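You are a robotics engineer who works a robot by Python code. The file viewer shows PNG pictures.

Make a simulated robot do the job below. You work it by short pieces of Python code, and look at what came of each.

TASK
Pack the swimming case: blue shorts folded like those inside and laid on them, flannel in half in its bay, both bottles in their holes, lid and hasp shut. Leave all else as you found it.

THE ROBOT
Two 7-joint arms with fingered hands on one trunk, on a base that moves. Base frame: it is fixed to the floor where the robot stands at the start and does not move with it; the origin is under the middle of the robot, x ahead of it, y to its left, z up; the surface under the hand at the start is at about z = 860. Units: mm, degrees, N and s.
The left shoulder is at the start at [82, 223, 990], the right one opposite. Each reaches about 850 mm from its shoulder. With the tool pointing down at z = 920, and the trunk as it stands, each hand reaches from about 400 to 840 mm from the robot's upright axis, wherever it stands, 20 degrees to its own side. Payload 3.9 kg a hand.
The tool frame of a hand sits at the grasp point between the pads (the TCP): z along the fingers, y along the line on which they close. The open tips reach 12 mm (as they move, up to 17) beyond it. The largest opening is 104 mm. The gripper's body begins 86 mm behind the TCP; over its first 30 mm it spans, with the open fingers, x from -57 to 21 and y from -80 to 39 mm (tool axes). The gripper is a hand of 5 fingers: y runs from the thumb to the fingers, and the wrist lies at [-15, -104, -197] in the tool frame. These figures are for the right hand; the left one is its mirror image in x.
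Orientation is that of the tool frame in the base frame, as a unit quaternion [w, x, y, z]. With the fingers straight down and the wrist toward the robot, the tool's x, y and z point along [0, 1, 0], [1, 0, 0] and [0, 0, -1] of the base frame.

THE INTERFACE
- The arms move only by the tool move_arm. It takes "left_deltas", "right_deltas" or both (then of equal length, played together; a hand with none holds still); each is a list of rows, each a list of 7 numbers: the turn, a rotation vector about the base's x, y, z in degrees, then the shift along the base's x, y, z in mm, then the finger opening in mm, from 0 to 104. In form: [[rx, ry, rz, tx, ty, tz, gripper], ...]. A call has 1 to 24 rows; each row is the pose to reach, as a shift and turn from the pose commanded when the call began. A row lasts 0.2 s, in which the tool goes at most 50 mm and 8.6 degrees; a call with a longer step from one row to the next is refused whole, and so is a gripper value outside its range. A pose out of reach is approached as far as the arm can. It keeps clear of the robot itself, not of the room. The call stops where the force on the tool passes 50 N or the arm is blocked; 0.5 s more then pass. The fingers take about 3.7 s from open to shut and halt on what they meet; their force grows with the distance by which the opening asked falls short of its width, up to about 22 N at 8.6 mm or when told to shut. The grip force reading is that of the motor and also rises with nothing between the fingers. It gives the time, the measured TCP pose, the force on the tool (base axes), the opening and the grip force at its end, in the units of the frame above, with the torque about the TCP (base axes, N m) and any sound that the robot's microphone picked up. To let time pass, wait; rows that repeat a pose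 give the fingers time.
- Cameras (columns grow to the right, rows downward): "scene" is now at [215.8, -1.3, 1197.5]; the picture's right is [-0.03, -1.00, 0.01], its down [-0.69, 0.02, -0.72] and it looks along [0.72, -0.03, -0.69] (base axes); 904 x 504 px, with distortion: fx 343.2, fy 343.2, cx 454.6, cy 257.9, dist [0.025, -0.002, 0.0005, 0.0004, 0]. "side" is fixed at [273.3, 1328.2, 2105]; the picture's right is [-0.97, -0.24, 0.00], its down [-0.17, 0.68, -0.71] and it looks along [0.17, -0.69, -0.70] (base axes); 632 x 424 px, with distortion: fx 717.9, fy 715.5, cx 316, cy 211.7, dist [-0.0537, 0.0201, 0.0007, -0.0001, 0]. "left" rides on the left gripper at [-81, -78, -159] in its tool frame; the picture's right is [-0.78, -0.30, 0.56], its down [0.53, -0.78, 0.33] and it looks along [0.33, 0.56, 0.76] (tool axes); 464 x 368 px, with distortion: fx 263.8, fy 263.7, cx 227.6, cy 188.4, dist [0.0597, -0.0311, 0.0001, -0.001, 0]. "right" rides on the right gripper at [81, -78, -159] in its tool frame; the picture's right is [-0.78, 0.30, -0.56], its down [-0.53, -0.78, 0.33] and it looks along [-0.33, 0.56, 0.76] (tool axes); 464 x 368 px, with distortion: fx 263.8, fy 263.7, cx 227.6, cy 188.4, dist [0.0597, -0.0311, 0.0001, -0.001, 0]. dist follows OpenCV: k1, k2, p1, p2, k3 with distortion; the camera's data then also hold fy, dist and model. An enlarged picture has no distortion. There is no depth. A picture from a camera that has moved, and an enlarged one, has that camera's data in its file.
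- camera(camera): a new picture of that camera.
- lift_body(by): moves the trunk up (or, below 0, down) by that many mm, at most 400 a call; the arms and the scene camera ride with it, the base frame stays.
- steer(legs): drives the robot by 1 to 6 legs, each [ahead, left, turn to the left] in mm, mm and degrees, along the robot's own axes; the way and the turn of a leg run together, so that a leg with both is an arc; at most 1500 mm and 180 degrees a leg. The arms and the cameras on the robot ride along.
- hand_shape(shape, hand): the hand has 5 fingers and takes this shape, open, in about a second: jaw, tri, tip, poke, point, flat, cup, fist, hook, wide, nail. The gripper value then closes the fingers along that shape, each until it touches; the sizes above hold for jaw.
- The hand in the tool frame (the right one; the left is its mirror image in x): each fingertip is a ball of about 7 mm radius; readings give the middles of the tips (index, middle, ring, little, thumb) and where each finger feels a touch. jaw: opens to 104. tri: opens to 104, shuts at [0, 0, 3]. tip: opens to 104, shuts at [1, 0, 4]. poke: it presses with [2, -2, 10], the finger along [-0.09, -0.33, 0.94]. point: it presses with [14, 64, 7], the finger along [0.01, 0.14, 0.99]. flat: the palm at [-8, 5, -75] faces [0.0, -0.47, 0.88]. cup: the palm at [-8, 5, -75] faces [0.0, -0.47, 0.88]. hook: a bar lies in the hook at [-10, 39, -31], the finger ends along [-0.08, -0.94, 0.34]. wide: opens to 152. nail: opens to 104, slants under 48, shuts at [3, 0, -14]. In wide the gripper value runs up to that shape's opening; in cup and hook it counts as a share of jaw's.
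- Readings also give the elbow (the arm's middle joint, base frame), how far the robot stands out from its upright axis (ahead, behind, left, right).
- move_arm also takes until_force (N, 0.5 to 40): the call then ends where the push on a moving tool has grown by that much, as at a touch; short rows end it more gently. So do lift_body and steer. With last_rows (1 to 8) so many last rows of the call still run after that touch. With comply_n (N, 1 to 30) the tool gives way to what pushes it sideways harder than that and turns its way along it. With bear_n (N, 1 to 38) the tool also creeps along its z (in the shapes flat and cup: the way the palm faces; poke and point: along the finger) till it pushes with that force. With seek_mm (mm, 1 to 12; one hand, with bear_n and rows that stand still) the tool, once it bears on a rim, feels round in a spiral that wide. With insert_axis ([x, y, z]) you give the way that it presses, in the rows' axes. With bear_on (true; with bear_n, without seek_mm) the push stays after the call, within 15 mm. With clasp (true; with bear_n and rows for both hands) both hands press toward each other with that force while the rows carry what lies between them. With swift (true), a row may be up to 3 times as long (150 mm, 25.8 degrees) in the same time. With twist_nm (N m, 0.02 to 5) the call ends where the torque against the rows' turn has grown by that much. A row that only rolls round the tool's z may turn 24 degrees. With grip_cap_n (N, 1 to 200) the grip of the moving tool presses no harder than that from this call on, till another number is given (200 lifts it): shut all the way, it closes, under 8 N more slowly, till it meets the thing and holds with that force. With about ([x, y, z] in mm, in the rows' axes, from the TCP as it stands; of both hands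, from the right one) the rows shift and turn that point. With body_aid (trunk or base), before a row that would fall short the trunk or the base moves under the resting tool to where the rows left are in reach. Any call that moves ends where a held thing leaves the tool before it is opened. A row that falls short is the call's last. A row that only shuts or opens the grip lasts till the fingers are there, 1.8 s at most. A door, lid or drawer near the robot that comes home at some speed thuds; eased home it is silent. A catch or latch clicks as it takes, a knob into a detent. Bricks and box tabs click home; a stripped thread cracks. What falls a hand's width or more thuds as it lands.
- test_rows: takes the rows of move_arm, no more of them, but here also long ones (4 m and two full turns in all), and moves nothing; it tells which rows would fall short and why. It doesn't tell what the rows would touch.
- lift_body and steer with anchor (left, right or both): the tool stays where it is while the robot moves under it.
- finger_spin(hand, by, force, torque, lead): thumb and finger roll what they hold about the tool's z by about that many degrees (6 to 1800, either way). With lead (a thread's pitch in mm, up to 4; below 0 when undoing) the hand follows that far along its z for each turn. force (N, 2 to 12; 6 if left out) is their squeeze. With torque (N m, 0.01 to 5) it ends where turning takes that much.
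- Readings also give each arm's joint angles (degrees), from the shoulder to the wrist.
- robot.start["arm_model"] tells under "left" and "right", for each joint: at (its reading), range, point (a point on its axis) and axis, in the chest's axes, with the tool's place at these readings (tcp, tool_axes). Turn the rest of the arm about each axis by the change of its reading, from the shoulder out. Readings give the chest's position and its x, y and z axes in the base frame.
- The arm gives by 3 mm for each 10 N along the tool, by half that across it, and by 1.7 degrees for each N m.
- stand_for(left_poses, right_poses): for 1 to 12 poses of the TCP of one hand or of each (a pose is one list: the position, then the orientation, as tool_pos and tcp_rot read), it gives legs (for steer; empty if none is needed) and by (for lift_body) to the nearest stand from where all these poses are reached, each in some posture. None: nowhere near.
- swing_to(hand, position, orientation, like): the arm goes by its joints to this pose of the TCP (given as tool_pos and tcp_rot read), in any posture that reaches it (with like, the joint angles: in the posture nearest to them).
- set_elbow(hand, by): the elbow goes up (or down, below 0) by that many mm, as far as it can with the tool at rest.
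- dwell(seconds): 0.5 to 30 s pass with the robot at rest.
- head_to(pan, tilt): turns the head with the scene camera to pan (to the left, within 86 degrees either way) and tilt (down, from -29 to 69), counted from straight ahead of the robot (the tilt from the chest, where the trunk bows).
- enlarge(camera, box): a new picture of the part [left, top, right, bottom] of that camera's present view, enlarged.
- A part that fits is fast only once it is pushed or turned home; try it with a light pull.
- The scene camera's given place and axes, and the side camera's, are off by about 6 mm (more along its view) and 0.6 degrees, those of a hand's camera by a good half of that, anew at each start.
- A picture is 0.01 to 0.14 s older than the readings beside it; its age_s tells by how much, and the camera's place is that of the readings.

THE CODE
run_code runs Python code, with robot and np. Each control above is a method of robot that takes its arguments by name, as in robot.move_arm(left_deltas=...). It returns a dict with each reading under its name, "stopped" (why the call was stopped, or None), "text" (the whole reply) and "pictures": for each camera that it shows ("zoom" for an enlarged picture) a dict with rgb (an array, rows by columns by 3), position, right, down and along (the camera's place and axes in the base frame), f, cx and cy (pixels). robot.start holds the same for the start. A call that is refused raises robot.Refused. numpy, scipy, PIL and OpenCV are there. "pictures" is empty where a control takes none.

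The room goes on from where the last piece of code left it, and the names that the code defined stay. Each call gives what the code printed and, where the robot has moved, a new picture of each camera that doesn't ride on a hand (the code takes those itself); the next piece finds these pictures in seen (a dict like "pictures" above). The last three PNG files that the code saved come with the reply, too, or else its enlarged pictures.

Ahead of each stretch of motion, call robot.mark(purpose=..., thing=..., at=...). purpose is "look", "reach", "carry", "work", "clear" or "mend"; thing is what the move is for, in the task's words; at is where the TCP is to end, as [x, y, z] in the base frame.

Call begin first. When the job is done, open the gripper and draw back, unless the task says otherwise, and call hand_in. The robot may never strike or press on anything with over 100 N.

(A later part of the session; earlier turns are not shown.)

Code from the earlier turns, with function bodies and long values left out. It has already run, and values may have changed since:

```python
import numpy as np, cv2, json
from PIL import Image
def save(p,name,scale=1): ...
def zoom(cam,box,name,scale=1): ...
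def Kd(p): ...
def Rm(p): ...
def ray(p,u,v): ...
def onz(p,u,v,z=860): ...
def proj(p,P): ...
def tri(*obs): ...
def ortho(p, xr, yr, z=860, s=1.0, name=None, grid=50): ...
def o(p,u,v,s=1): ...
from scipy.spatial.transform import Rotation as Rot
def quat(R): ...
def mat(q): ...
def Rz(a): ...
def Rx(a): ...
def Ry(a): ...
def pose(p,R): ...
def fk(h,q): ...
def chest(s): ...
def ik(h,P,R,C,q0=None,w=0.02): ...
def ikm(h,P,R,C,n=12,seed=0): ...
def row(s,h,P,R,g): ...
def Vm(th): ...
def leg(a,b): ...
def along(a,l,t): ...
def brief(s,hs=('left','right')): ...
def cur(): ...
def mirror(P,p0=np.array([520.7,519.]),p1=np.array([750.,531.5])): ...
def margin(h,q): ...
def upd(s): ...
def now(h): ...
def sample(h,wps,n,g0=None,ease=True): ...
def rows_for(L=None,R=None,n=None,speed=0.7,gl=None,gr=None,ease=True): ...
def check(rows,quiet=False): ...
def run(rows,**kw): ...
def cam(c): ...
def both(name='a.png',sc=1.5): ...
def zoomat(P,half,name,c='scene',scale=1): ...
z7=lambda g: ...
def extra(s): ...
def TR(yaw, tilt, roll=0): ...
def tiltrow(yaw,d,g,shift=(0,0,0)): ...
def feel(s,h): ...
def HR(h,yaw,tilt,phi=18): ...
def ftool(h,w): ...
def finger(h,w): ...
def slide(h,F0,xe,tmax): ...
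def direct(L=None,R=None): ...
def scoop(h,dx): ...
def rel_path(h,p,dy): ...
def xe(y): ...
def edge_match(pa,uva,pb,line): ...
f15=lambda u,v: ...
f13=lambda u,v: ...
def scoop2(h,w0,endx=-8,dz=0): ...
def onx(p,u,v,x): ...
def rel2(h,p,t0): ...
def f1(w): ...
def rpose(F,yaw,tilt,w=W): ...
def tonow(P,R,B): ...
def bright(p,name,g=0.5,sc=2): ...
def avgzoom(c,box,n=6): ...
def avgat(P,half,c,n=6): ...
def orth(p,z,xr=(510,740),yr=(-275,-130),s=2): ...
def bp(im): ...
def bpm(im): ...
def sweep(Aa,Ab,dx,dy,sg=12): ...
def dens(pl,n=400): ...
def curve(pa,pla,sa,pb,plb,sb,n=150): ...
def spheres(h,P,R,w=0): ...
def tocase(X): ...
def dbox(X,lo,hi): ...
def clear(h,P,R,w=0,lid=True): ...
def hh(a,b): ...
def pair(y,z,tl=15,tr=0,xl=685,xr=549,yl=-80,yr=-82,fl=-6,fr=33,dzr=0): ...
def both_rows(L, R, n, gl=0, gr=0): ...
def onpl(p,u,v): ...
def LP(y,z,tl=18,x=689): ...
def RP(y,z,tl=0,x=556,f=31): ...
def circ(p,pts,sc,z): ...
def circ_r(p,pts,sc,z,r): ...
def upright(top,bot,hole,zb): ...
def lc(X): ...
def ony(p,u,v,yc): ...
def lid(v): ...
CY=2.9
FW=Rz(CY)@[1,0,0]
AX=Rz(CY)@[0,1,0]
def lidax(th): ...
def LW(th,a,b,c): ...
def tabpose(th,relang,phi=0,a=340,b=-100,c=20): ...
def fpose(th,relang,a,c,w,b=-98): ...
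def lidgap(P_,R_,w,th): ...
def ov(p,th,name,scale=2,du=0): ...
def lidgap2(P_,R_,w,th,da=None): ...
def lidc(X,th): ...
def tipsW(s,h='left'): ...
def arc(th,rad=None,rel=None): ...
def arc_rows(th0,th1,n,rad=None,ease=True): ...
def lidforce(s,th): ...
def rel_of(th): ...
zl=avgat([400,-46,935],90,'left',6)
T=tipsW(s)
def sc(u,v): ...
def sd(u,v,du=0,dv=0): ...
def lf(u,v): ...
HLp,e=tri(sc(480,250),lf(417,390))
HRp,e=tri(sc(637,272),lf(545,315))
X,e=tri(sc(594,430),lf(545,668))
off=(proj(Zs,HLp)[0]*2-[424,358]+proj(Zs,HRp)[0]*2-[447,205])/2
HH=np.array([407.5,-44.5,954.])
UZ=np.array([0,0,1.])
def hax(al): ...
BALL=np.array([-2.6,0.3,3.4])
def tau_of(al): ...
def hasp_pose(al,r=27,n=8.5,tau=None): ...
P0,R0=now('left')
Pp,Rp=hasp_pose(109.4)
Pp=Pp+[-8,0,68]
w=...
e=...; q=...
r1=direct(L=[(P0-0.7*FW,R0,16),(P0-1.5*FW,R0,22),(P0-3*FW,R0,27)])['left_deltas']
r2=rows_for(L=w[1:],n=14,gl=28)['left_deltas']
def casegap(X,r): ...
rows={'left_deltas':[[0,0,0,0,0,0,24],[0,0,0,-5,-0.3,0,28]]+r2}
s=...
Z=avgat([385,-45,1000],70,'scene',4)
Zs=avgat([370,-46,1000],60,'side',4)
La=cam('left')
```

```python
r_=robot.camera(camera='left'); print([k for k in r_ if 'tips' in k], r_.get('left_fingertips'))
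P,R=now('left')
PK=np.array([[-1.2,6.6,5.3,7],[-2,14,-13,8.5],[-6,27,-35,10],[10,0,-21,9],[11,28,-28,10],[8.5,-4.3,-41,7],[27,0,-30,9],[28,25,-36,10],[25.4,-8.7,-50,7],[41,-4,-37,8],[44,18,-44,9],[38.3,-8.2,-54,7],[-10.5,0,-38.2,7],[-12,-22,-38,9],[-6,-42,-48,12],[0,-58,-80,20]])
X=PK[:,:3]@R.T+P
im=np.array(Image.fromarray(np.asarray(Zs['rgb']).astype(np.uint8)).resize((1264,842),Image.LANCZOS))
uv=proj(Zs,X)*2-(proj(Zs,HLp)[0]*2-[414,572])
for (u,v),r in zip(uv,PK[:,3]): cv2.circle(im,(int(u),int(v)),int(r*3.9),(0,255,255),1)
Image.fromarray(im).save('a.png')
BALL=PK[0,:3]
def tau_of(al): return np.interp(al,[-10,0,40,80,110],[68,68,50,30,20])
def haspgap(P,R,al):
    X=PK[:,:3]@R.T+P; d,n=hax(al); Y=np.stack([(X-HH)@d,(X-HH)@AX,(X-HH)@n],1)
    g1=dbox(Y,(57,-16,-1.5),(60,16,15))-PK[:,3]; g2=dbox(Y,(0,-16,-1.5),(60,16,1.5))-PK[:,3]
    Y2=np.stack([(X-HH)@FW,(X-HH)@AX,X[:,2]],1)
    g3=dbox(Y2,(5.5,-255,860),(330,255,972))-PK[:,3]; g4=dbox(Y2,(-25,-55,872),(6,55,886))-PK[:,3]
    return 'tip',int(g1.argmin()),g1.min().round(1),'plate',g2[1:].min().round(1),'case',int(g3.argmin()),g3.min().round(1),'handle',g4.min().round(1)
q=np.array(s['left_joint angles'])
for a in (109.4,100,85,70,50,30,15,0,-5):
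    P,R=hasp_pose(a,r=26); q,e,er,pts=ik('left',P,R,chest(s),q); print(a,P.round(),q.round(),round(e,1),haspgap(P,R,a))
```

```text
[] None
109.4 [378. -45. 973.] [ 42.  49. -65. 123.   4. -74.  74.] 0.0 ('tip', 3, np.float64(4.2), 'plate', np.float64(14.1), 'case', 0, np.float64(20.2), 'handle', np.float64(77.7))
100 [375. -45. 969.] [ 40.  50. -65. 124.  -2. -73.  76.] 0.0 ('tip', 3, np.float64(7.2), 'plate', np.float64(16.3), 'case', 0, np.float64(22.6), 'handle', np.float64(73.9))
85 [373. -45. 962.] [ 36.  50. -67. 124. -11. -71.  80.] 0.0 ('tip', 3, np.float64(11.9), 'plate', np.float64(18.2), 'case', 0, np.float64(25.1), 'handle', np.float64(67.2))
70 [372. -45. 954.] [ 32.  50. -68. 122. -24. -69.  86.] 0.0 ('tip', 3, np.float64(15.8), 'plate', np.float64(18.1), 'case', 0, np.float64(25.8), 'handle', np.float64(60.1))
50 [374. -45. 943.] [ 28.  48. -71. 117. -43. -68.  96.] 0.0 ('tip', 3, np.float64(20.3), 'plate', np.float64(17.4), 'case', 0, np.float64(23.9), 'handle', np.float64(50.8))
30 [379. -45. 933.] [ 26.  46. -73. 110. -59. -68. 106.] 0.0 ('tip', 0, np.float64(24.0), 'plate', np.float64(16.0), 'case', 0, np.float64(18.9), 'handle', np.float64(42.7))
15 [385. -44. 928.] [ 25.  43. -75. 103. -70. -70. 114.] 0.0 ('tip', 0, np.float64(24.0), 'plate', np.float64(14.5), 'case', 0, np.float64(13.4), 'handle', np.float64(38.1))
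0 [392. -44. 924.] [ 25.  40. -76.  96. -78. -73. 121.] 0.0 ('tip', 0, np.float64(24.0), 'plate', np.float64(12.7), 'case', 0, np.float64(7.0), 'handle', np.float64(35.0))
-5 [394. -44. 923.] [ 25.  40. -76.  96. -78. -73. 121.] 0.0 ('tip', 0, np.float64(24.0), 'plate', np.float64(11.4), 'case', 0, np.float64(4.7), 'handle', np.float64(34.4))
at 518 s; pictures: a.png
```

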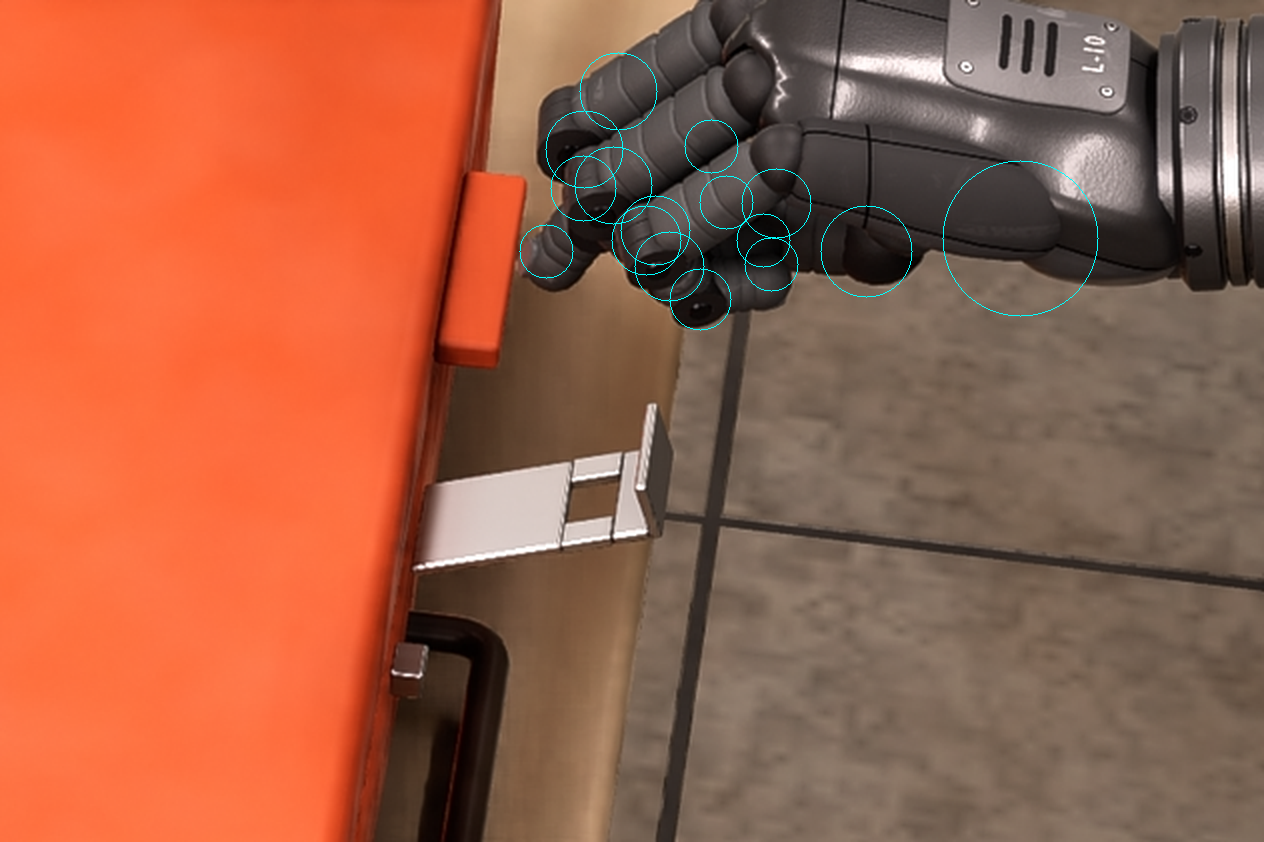

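```python
Pa,Ra=hasp_pose(109.4,r=26,n=16)
rows=rows_for(L=[(Pa+[1,0,25],HR('left',CY,24,0),0),(Pa,Ra,0)],n=7,gl=0)
if check(rows,quiet=True):
    robot.mark(purpose='reach',thing='hasp',at=[float(x) for x in Pa.round()])
    s=run(rows); feel(s,'left')
    BALL=np.array(s['left_fingertips'][0])
    if not s['stopped'] and np.linalg.norm(s['left_contact_force'])<4:
        als=np.linspace(109.4,22,15)
        w=[(*hasp_pose(109.4,r=26,n=12),0)]+[(*hasp_pose(a,r=26),0) for a in als]
        rows=direct(L=w); check(rows,quiet=True)
        robot.mark(purpose='work',thing='hasp',at=[float(x) for x in hasp_pose(0,r=26)[0].round()])
        s=run(rows,until_force=9); feel(s,'left')
print([l for l in s['text'].split('\n') if 'sound' in l.lower() or 'heard' in l.lower()])
Zs=avgat([385,-46,935],45,'side',4); save(Zs,'b.png',2)
La=cam('left'); save(La,'c.png',2)
```

```text
t 519.8 stopped None base [-98.8, -230.8, 0.3] chest [-126.4, -230.1, 1269.5]
  left [380.8, -44.8, 980.1] [0.12, 0.678, 0.714, 0.126] F [-0.8, 0.8, 0.1] w 0.0 g 0.0 q [43.5, 49.2, -64.3, 123.5, 5.6, -75.4, 73.3]
   tilt 20.0 T [-0.06, -0.09, -0.07] Ttool [-0.09 -0.08  0.04] meanF None touch None 
   tips [[-2.1, 1.0, 2.5], [9.0, -4.4, -46.5], [24.8, -8.2, -56.1], [36.7, -8.9, -62.2], [-6.0, -2.5, -40.7]]
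t 523.6 stopped None base [-98.8, -230.8, 0.3] chest [-127.0, -230.3, 1269.4]
  left [386.1, -43.1, 934.1] [0.334, 0.604, 0.632, 0.352] F [-1.6, 1.1, 0.0] w 0.0 g 0.1 q [23.7, 44.3, -71.2, 106.9, -65.1, -67.1, 108.9]
   tilt 58.1 T [-0.01, -0.12, -0.19] Ttool [-0.12 -0.17  0.09] meanF None touch [[-4.7, 6.6, 12.0], None, None, None, None] 
   tips [[-2.3, 1.6, 4.0], [9.0, -4.4, -46.5], [24.8, -8.2, -56.1], [36.7, -8.9, -62.2], [-6.0, -2.5, -40.7]]
[]
at 524 s; pictures: scene, side, b.png, c.png
```

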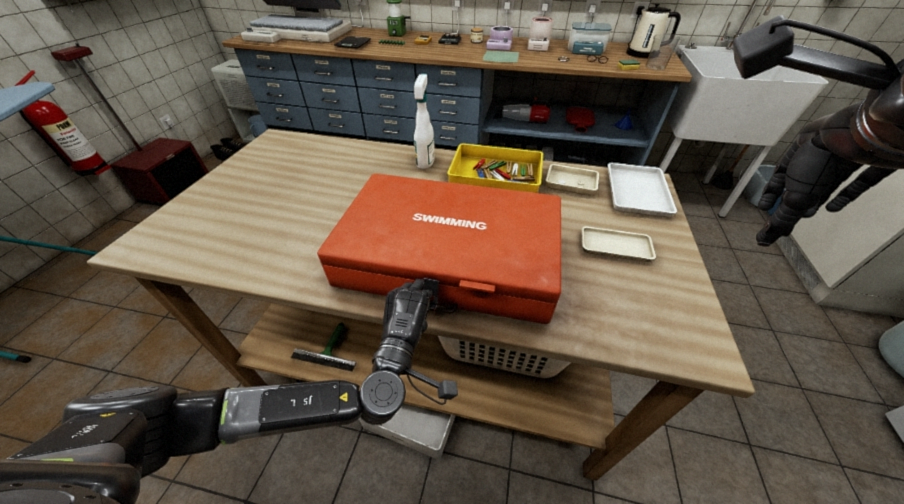

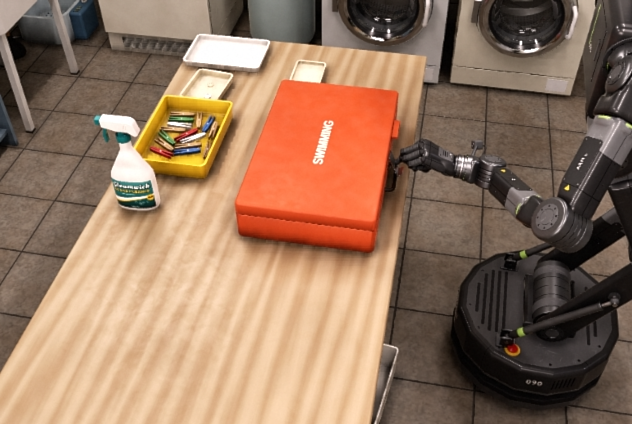

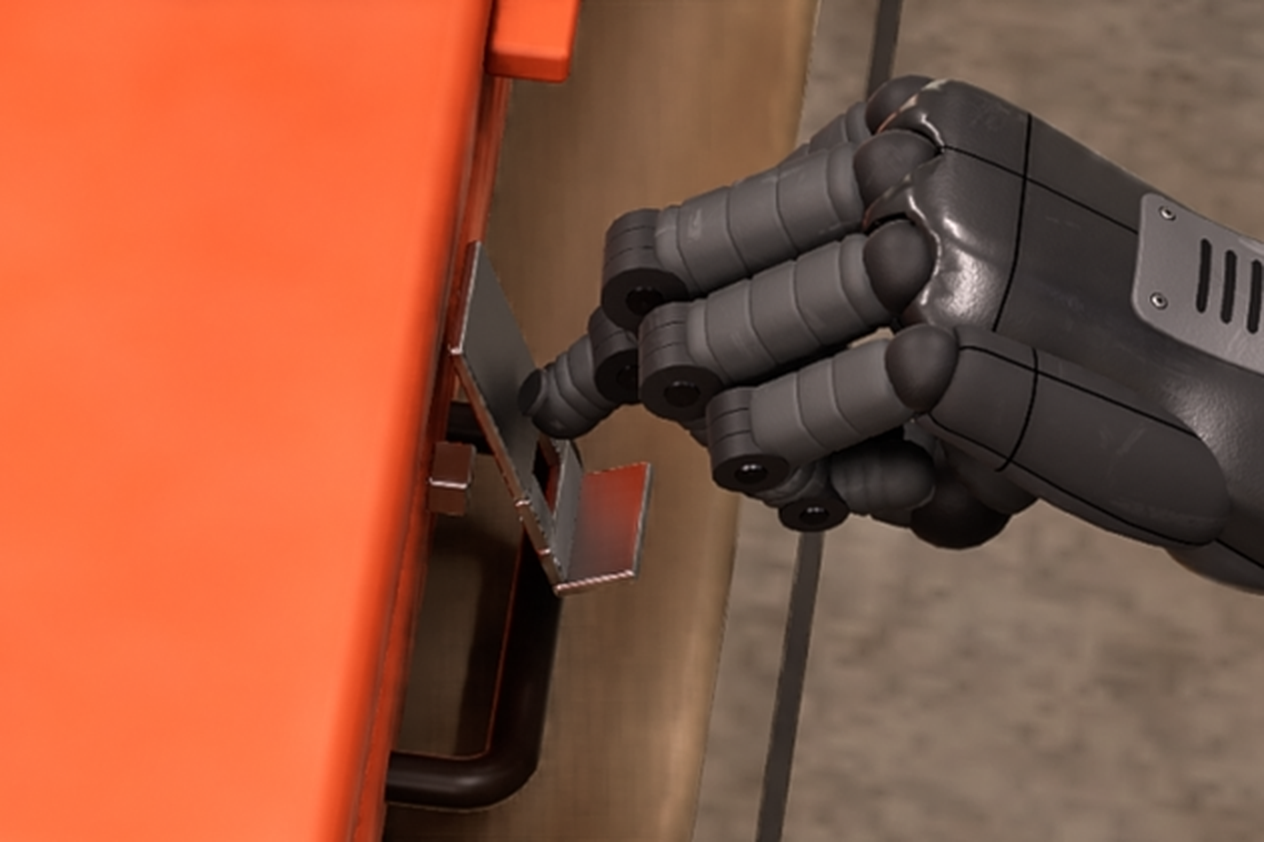

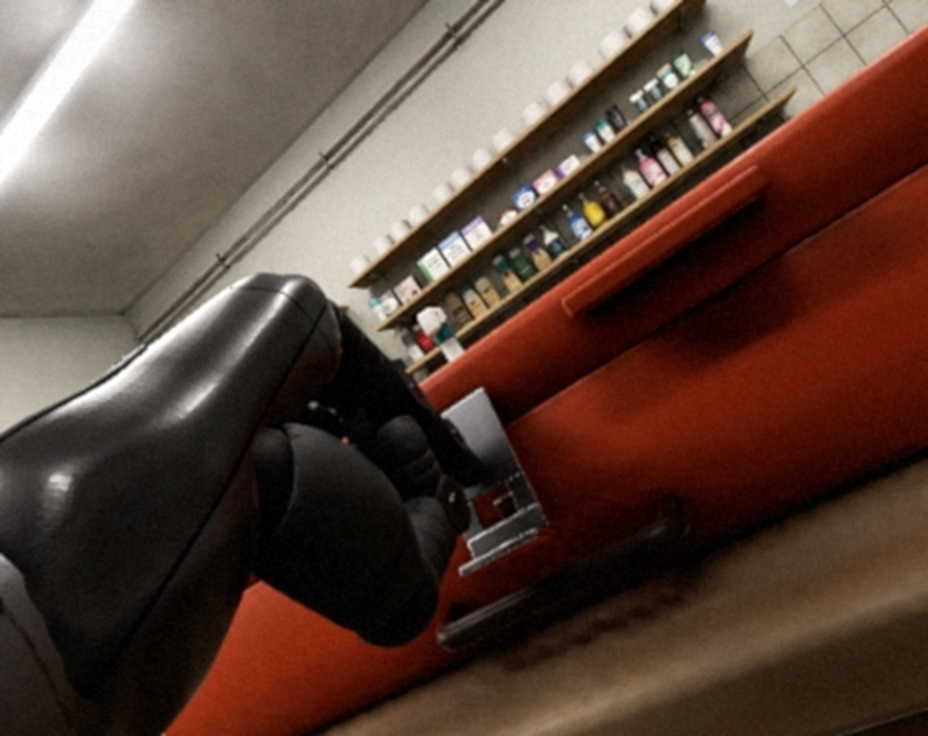

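```python
als=np.linspace(18,-14,11)
w=[(*hasp_pose(a,r=26),0) for a in als]
rows=direct(L=w); check(rows,quiet=True)
robot.mark(purpose='work',thing='hasp',at=[float(x) for x in hasp_pose(0,r=26)[0].round()])
s=run(rows,until_force=6); feel(s,'left')
print(s['text'][-900:])
Zs=avgat([395,-46,930],32,'side',4); save(Zs,'b.png',2)
zl=avgat([405,-46,915],70,'left',6); bright(zl,'c.png',0.6,2)
```

```text
t 526.6 stopped stopped in row 11 (left hand): the force on the tool changed by as much as was asked; the commanded pose now lies on the row's line, as far along as the tool got base [-98.8, -230.8, 0.3] chest [-127.4, -230.4, 1269.4]
  left [399.1, -43.1, 927.0] [0.386, 0.57, 0.601, 0.407] F [-3.5, 1.1, -0.4] w 0.0 g 0.1 q [23.4, 39.7, -72.3, 95.7, -79.5, -70.2, 120.1]
   tilt 68.2 T [0.02, -0.14, -0.23] Ttool [-0.14 -0.21  0.1 ] meanF None touch [[-4.2, 2.2, 9.8], None, None, None, None] 
   tips [[-3.0, -2.2, 2.8], [9.0, -4.4, -46.5], [24.8, -8.2, -56.1], [36.7, -8.9, -62.2], [-6.0, -2.5, -40.7]]
26, 0.564, 0.001]
right_contact_force: [-0.6, -0.4, 0.0]
right_wrist_torque: [0.04, -0.1, 0.06]
right_width: 45.5
right_grasp_force: 0.1
right_shape: jaw
right_fingertips: [[6.1, 29.6, 4.2], [-10.9, 29.1, 3.6], [-27.0, 30.4, -0.3], [-42.2, 32.5, -12.0], [0.0, -31.4, 2.6]]
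right_joint angles: [111.0, 50.0, -80.5, 116.9, -107.1, 105.5, -99.3]
right_elbow: [123.0, -691.0, 1354.0]
left joints allow a turn about the tool's z of: [290.0, -150.0]
trunk travel left (down, up): [-384.0, 8.0]
robot x, y, heading: [-98.8, -230.8, 0.3]
stands out: [510.0, 310.0, 490.0, 530.0]
chest position: [-127.4, -230.4, 1269.4]
chest axes: [[1.0, 0.0039, -0.0008], [-0.0039, 1.0, 0.0002], [0.0008, -0.0002, 1.0]]
head pan, tilt: [14.9, 45.1]
heard: click
stopped in row 11 (left hand): the force on the tool changed by as much as was asked; the commanded pose now lies on the row's line, as far along as the tool got
at 527 s; pictures: scene, side, b.png, c.png
```

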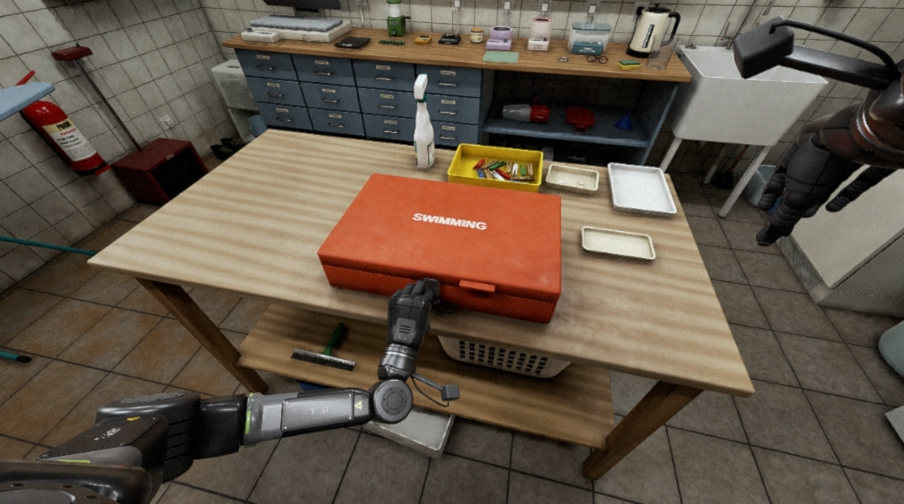

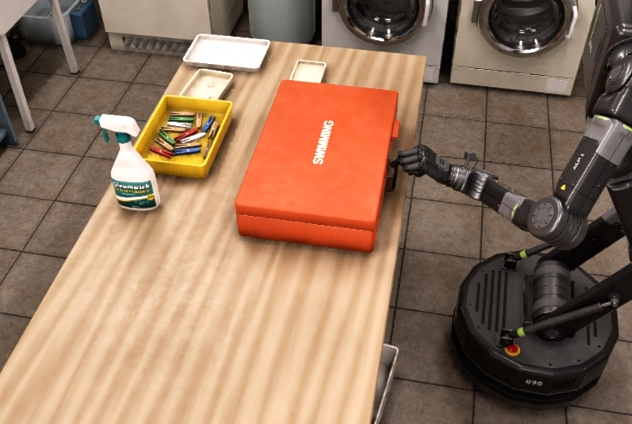

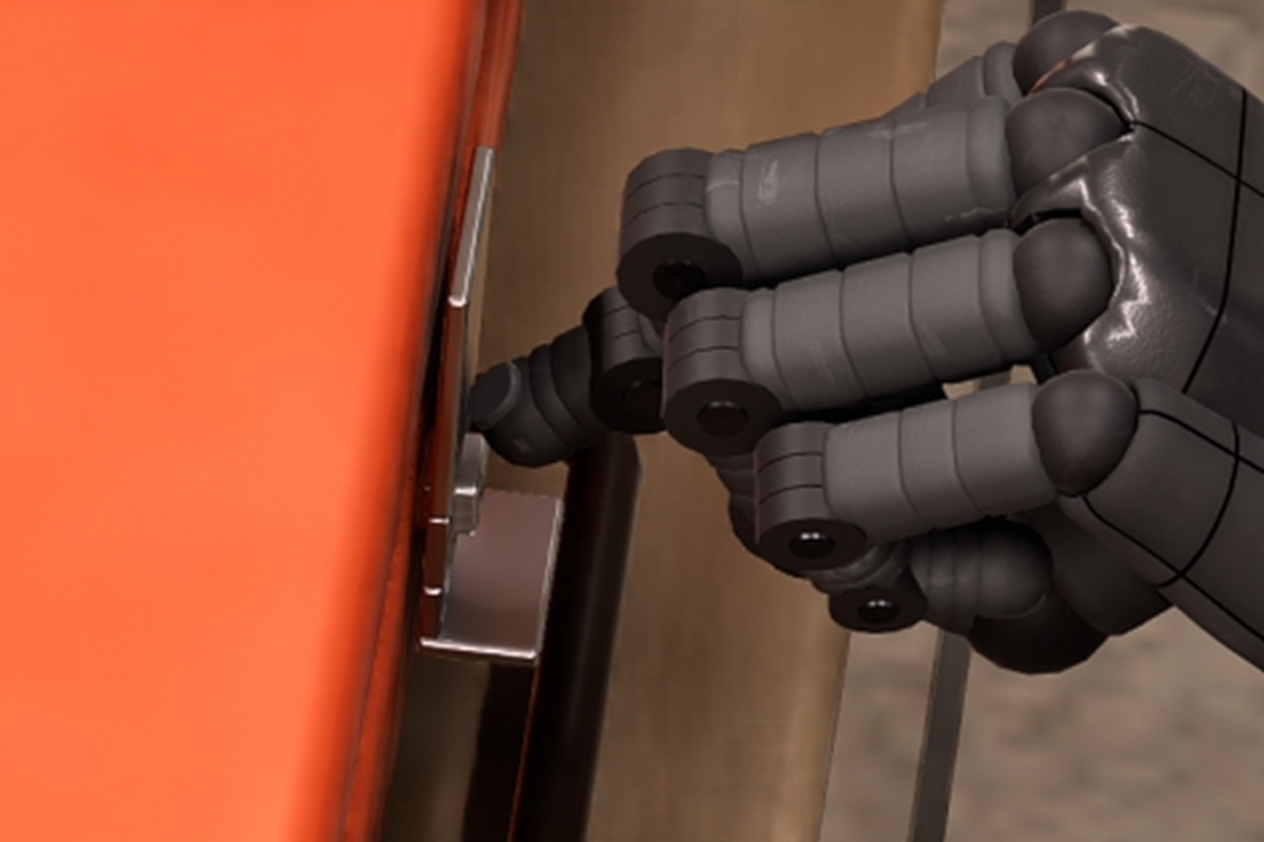

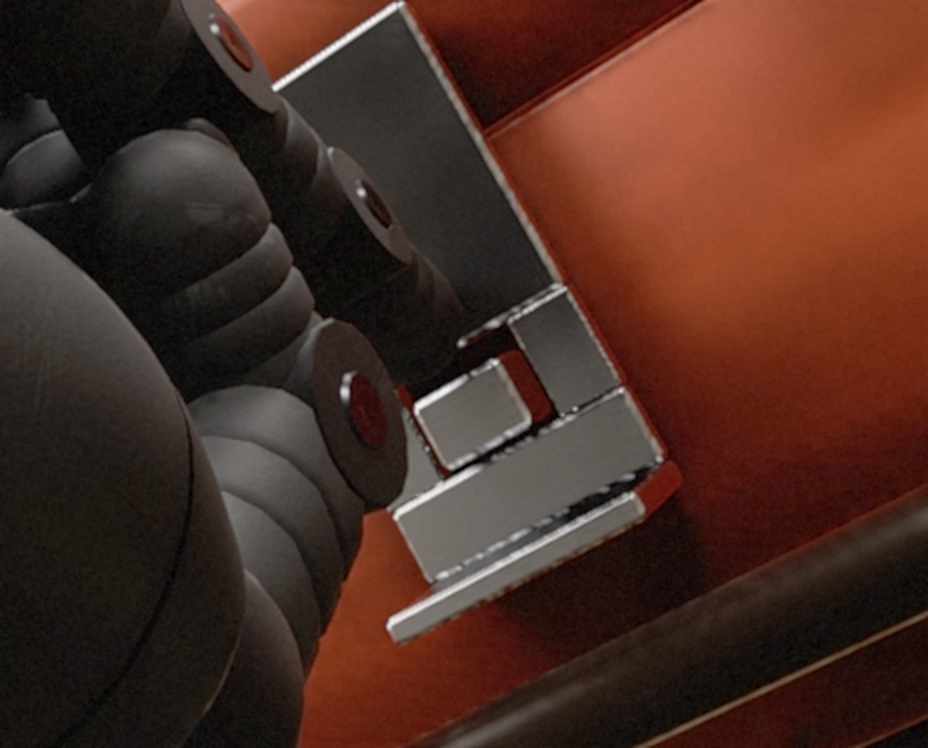

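```python
P0,R0=now('left')
Pe=P0-110*FW+[0,40,110]
w=[(P0-25*FW+[0,0,8],R0,0),(Pe,HR('left',CY,55,0),0)]
rows=rows_for(L=w,n=9,gl=0)
if check(rows):
    robot.mark(purpose='clear',thing='hasp',at=[float(x) for x in Pe.round()])
    s=run(rows)
    s=upd(robot.hand_shape(shape='jaw',hand='left')); brief(s)
print([l for l in s['text'].split('\n') if 'heard' in l.lower()])
Zs=avgat([400,-46,925],40,'side',4); save(Zs,'a.png',2)
Z=avgat([410,-60,925],110,'scene',4); save(Z,'b.png',1.4)
zl=avgat([408,-46,920],70,'left',6); bright(zl,'c.png',0.7,2)
```

```text
TEST: every row is in reach
left fingertips at the last pose, as now bent (base frame): [[291.0, -11.0, 1034.0], [249.0, -1.0, 1061.0], [240.0, 14.0, 1062.0], [233.0, 26.0, 1065.0], [256.0, -16.0, 1058.0]]
t 529.0 stopped None base [-98.8, -230.8, 0.3] chest [-127.3, -229.9, 1268.8]
  left [289.4, -8.4, 1037.0] [0.32, 0.611, 0.644, 0.331] F [-1.2, 1.2, -0.6] w 0.0 g 0.1 q [17.2, 63.1, -67.4, 139.6, -56.3, -75.7, 97.2]
t 529.9 stopped None base [-98.8, -230.8, 0.3] chest [-127.3, -229.9, 1268.8]
  left [289.7, -8.6, 1036.8] [0.32, 0.611, 0.644, 0.331] F [-1.3, 1.3, -0.4] w 94.0 g 0.2 q [17.2, 63.0, -67.4, 139.5, -56.4, -75.7, 97.2]
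  right [341.5, -455.7, 1252.0] [0.03, 0.826, 0.564, 0.001] F [-0.5, -0.1, 0.1] w 45.5 g 0.0 q [111.1, 50.0, -80.5, 116.8, -107.1, 105.5, -99.3]
[]
at 530 s; pictures: scene, side, a.png, b.png, c.png
```

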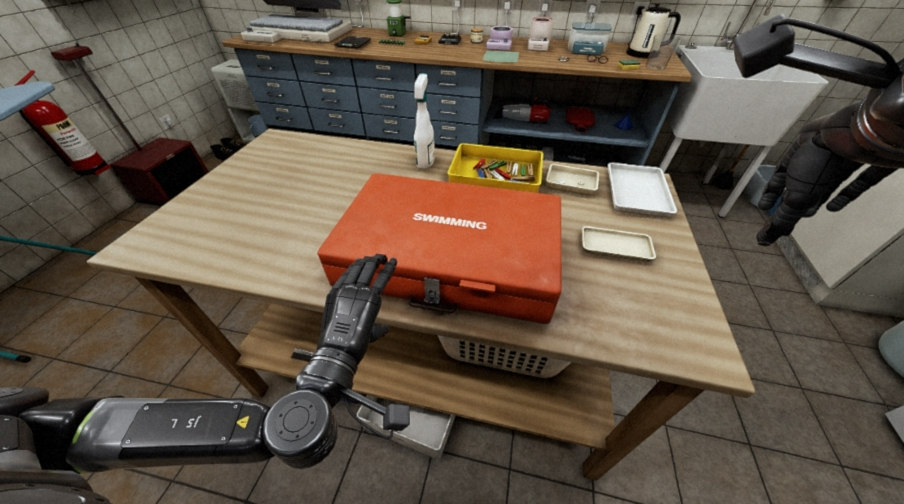

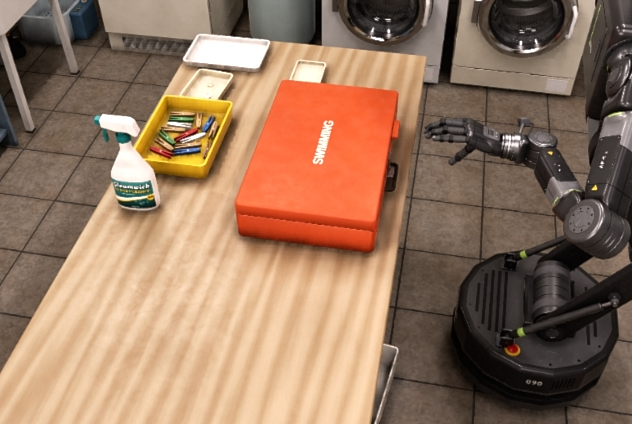

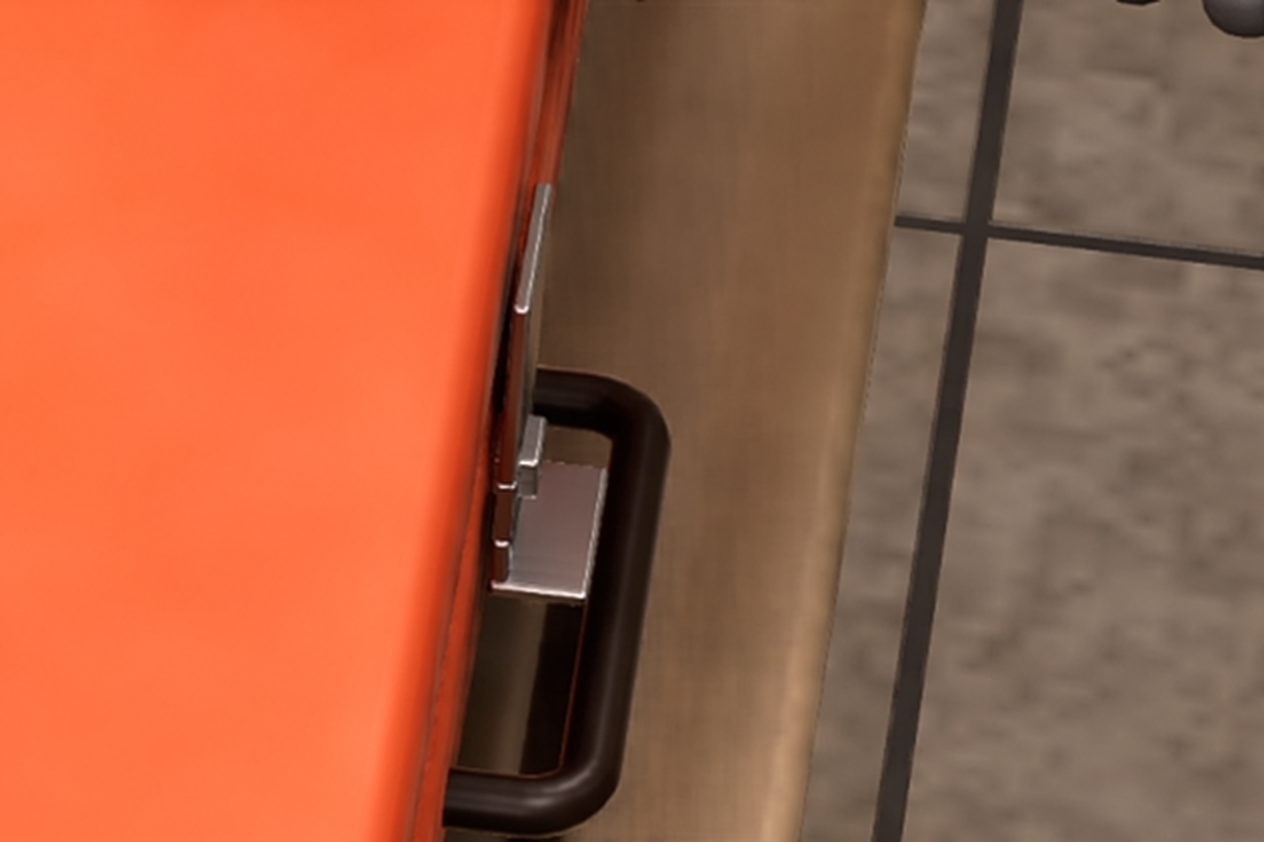

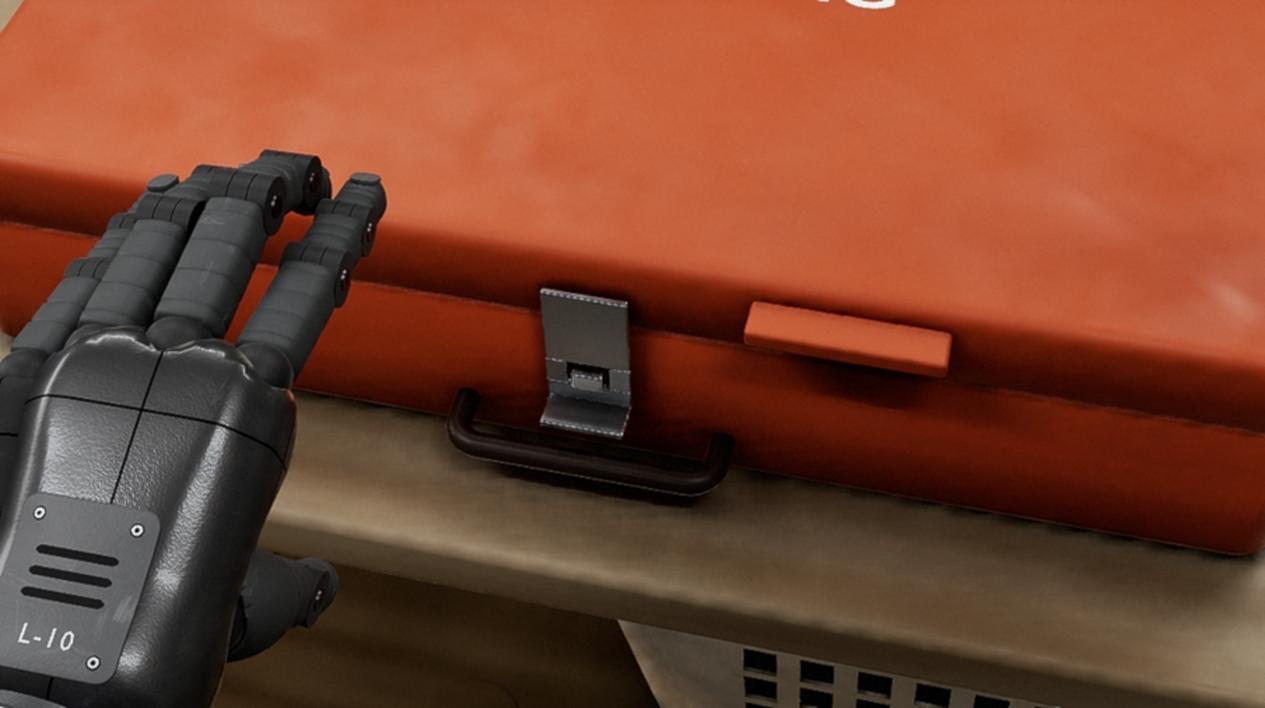

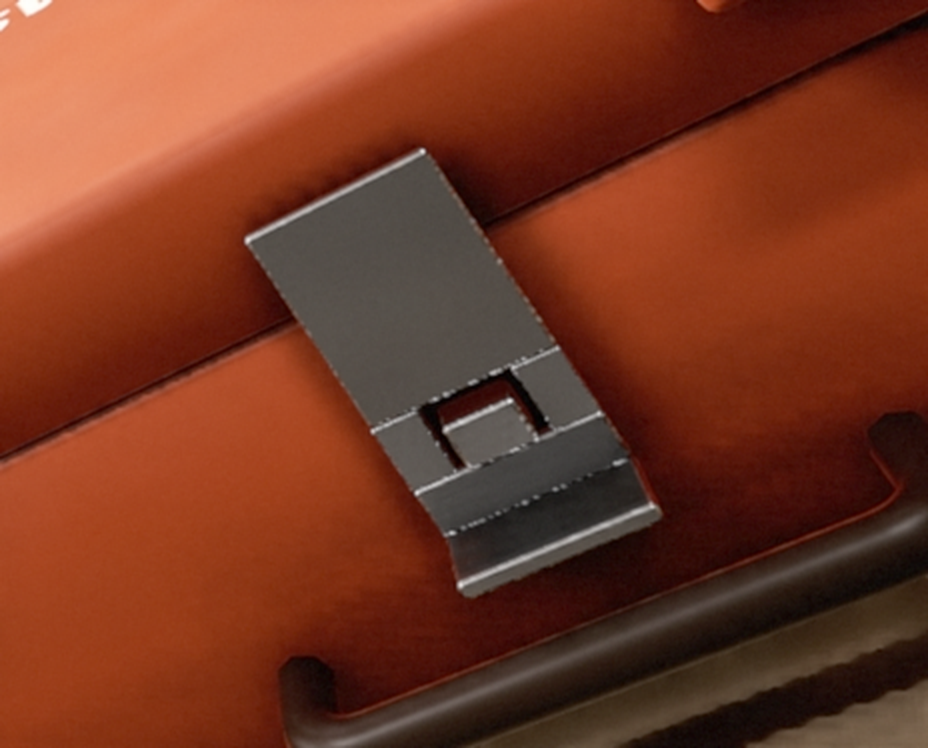

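```python
a=np.asarray(robot.start['pictures']['side']['rgb']); b=np.asarray(cam('side')['rgb'])
save({'rgb':np.concatenate([a[:330,60:460],b[:330,60:460]],1)},'a.png',2)
save({'rgb':(0.5*a[:330,60:460].astype(float)+0.5*b[:330,60:460])},'b.png',3)
```

```text
at 530 s; pictures: a.png, b.png
```

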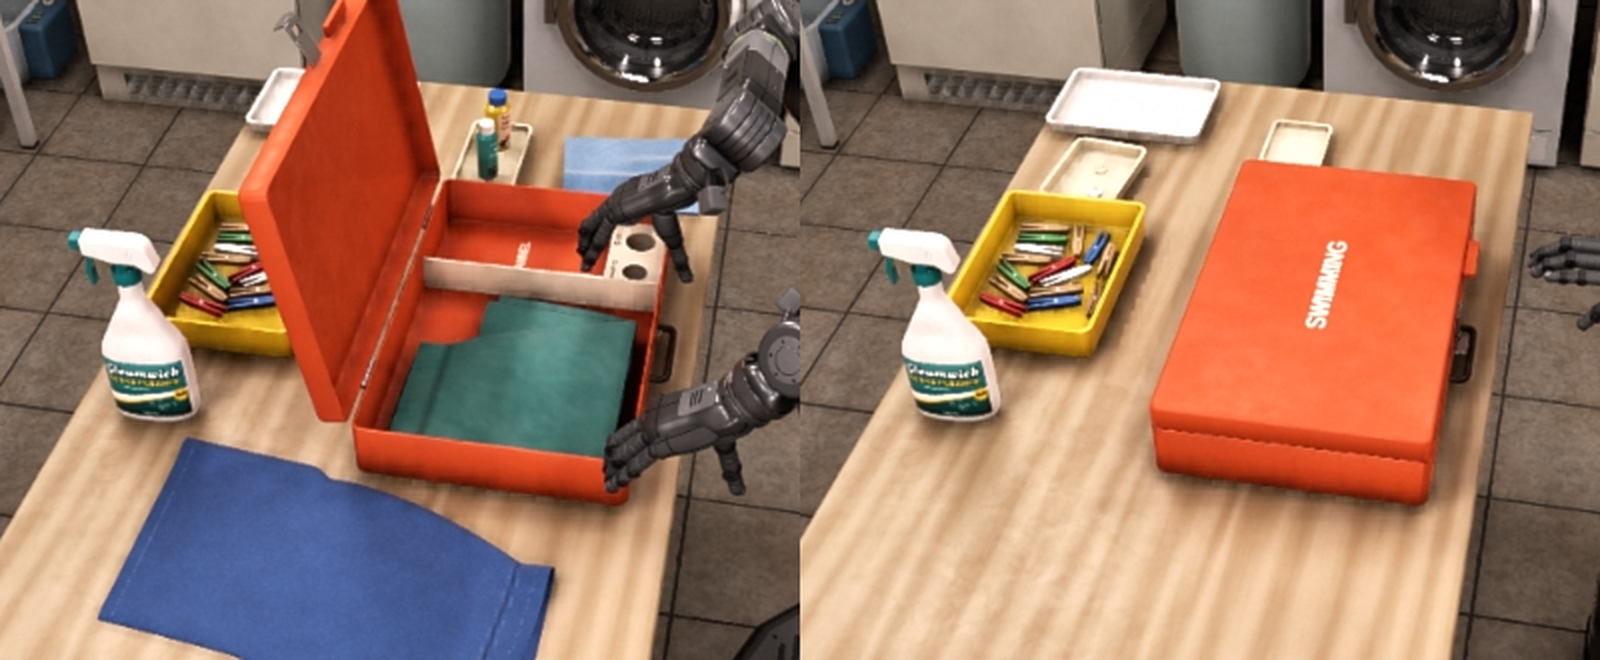

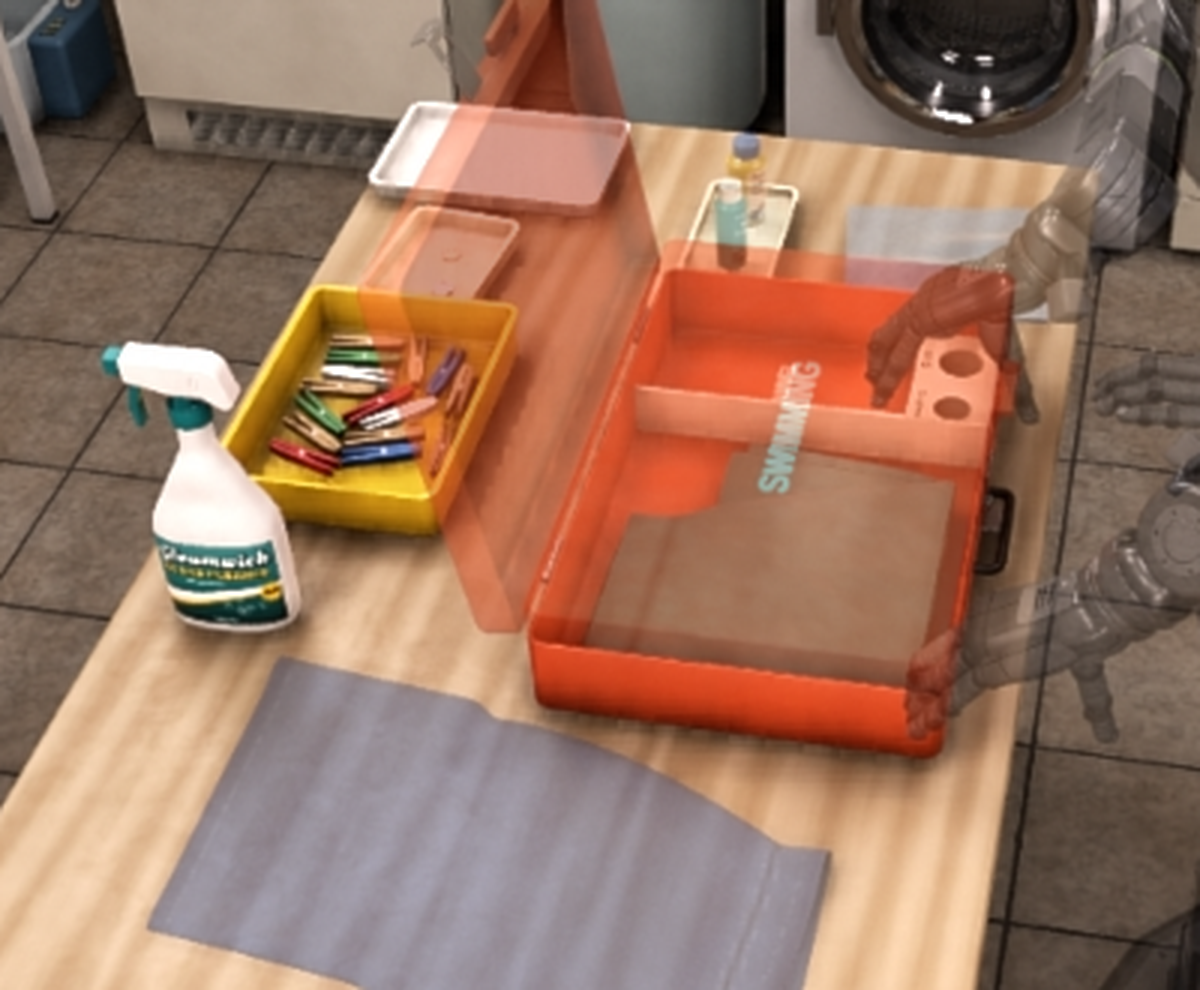

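Request:
hand_in()

```text
Handed in.
```

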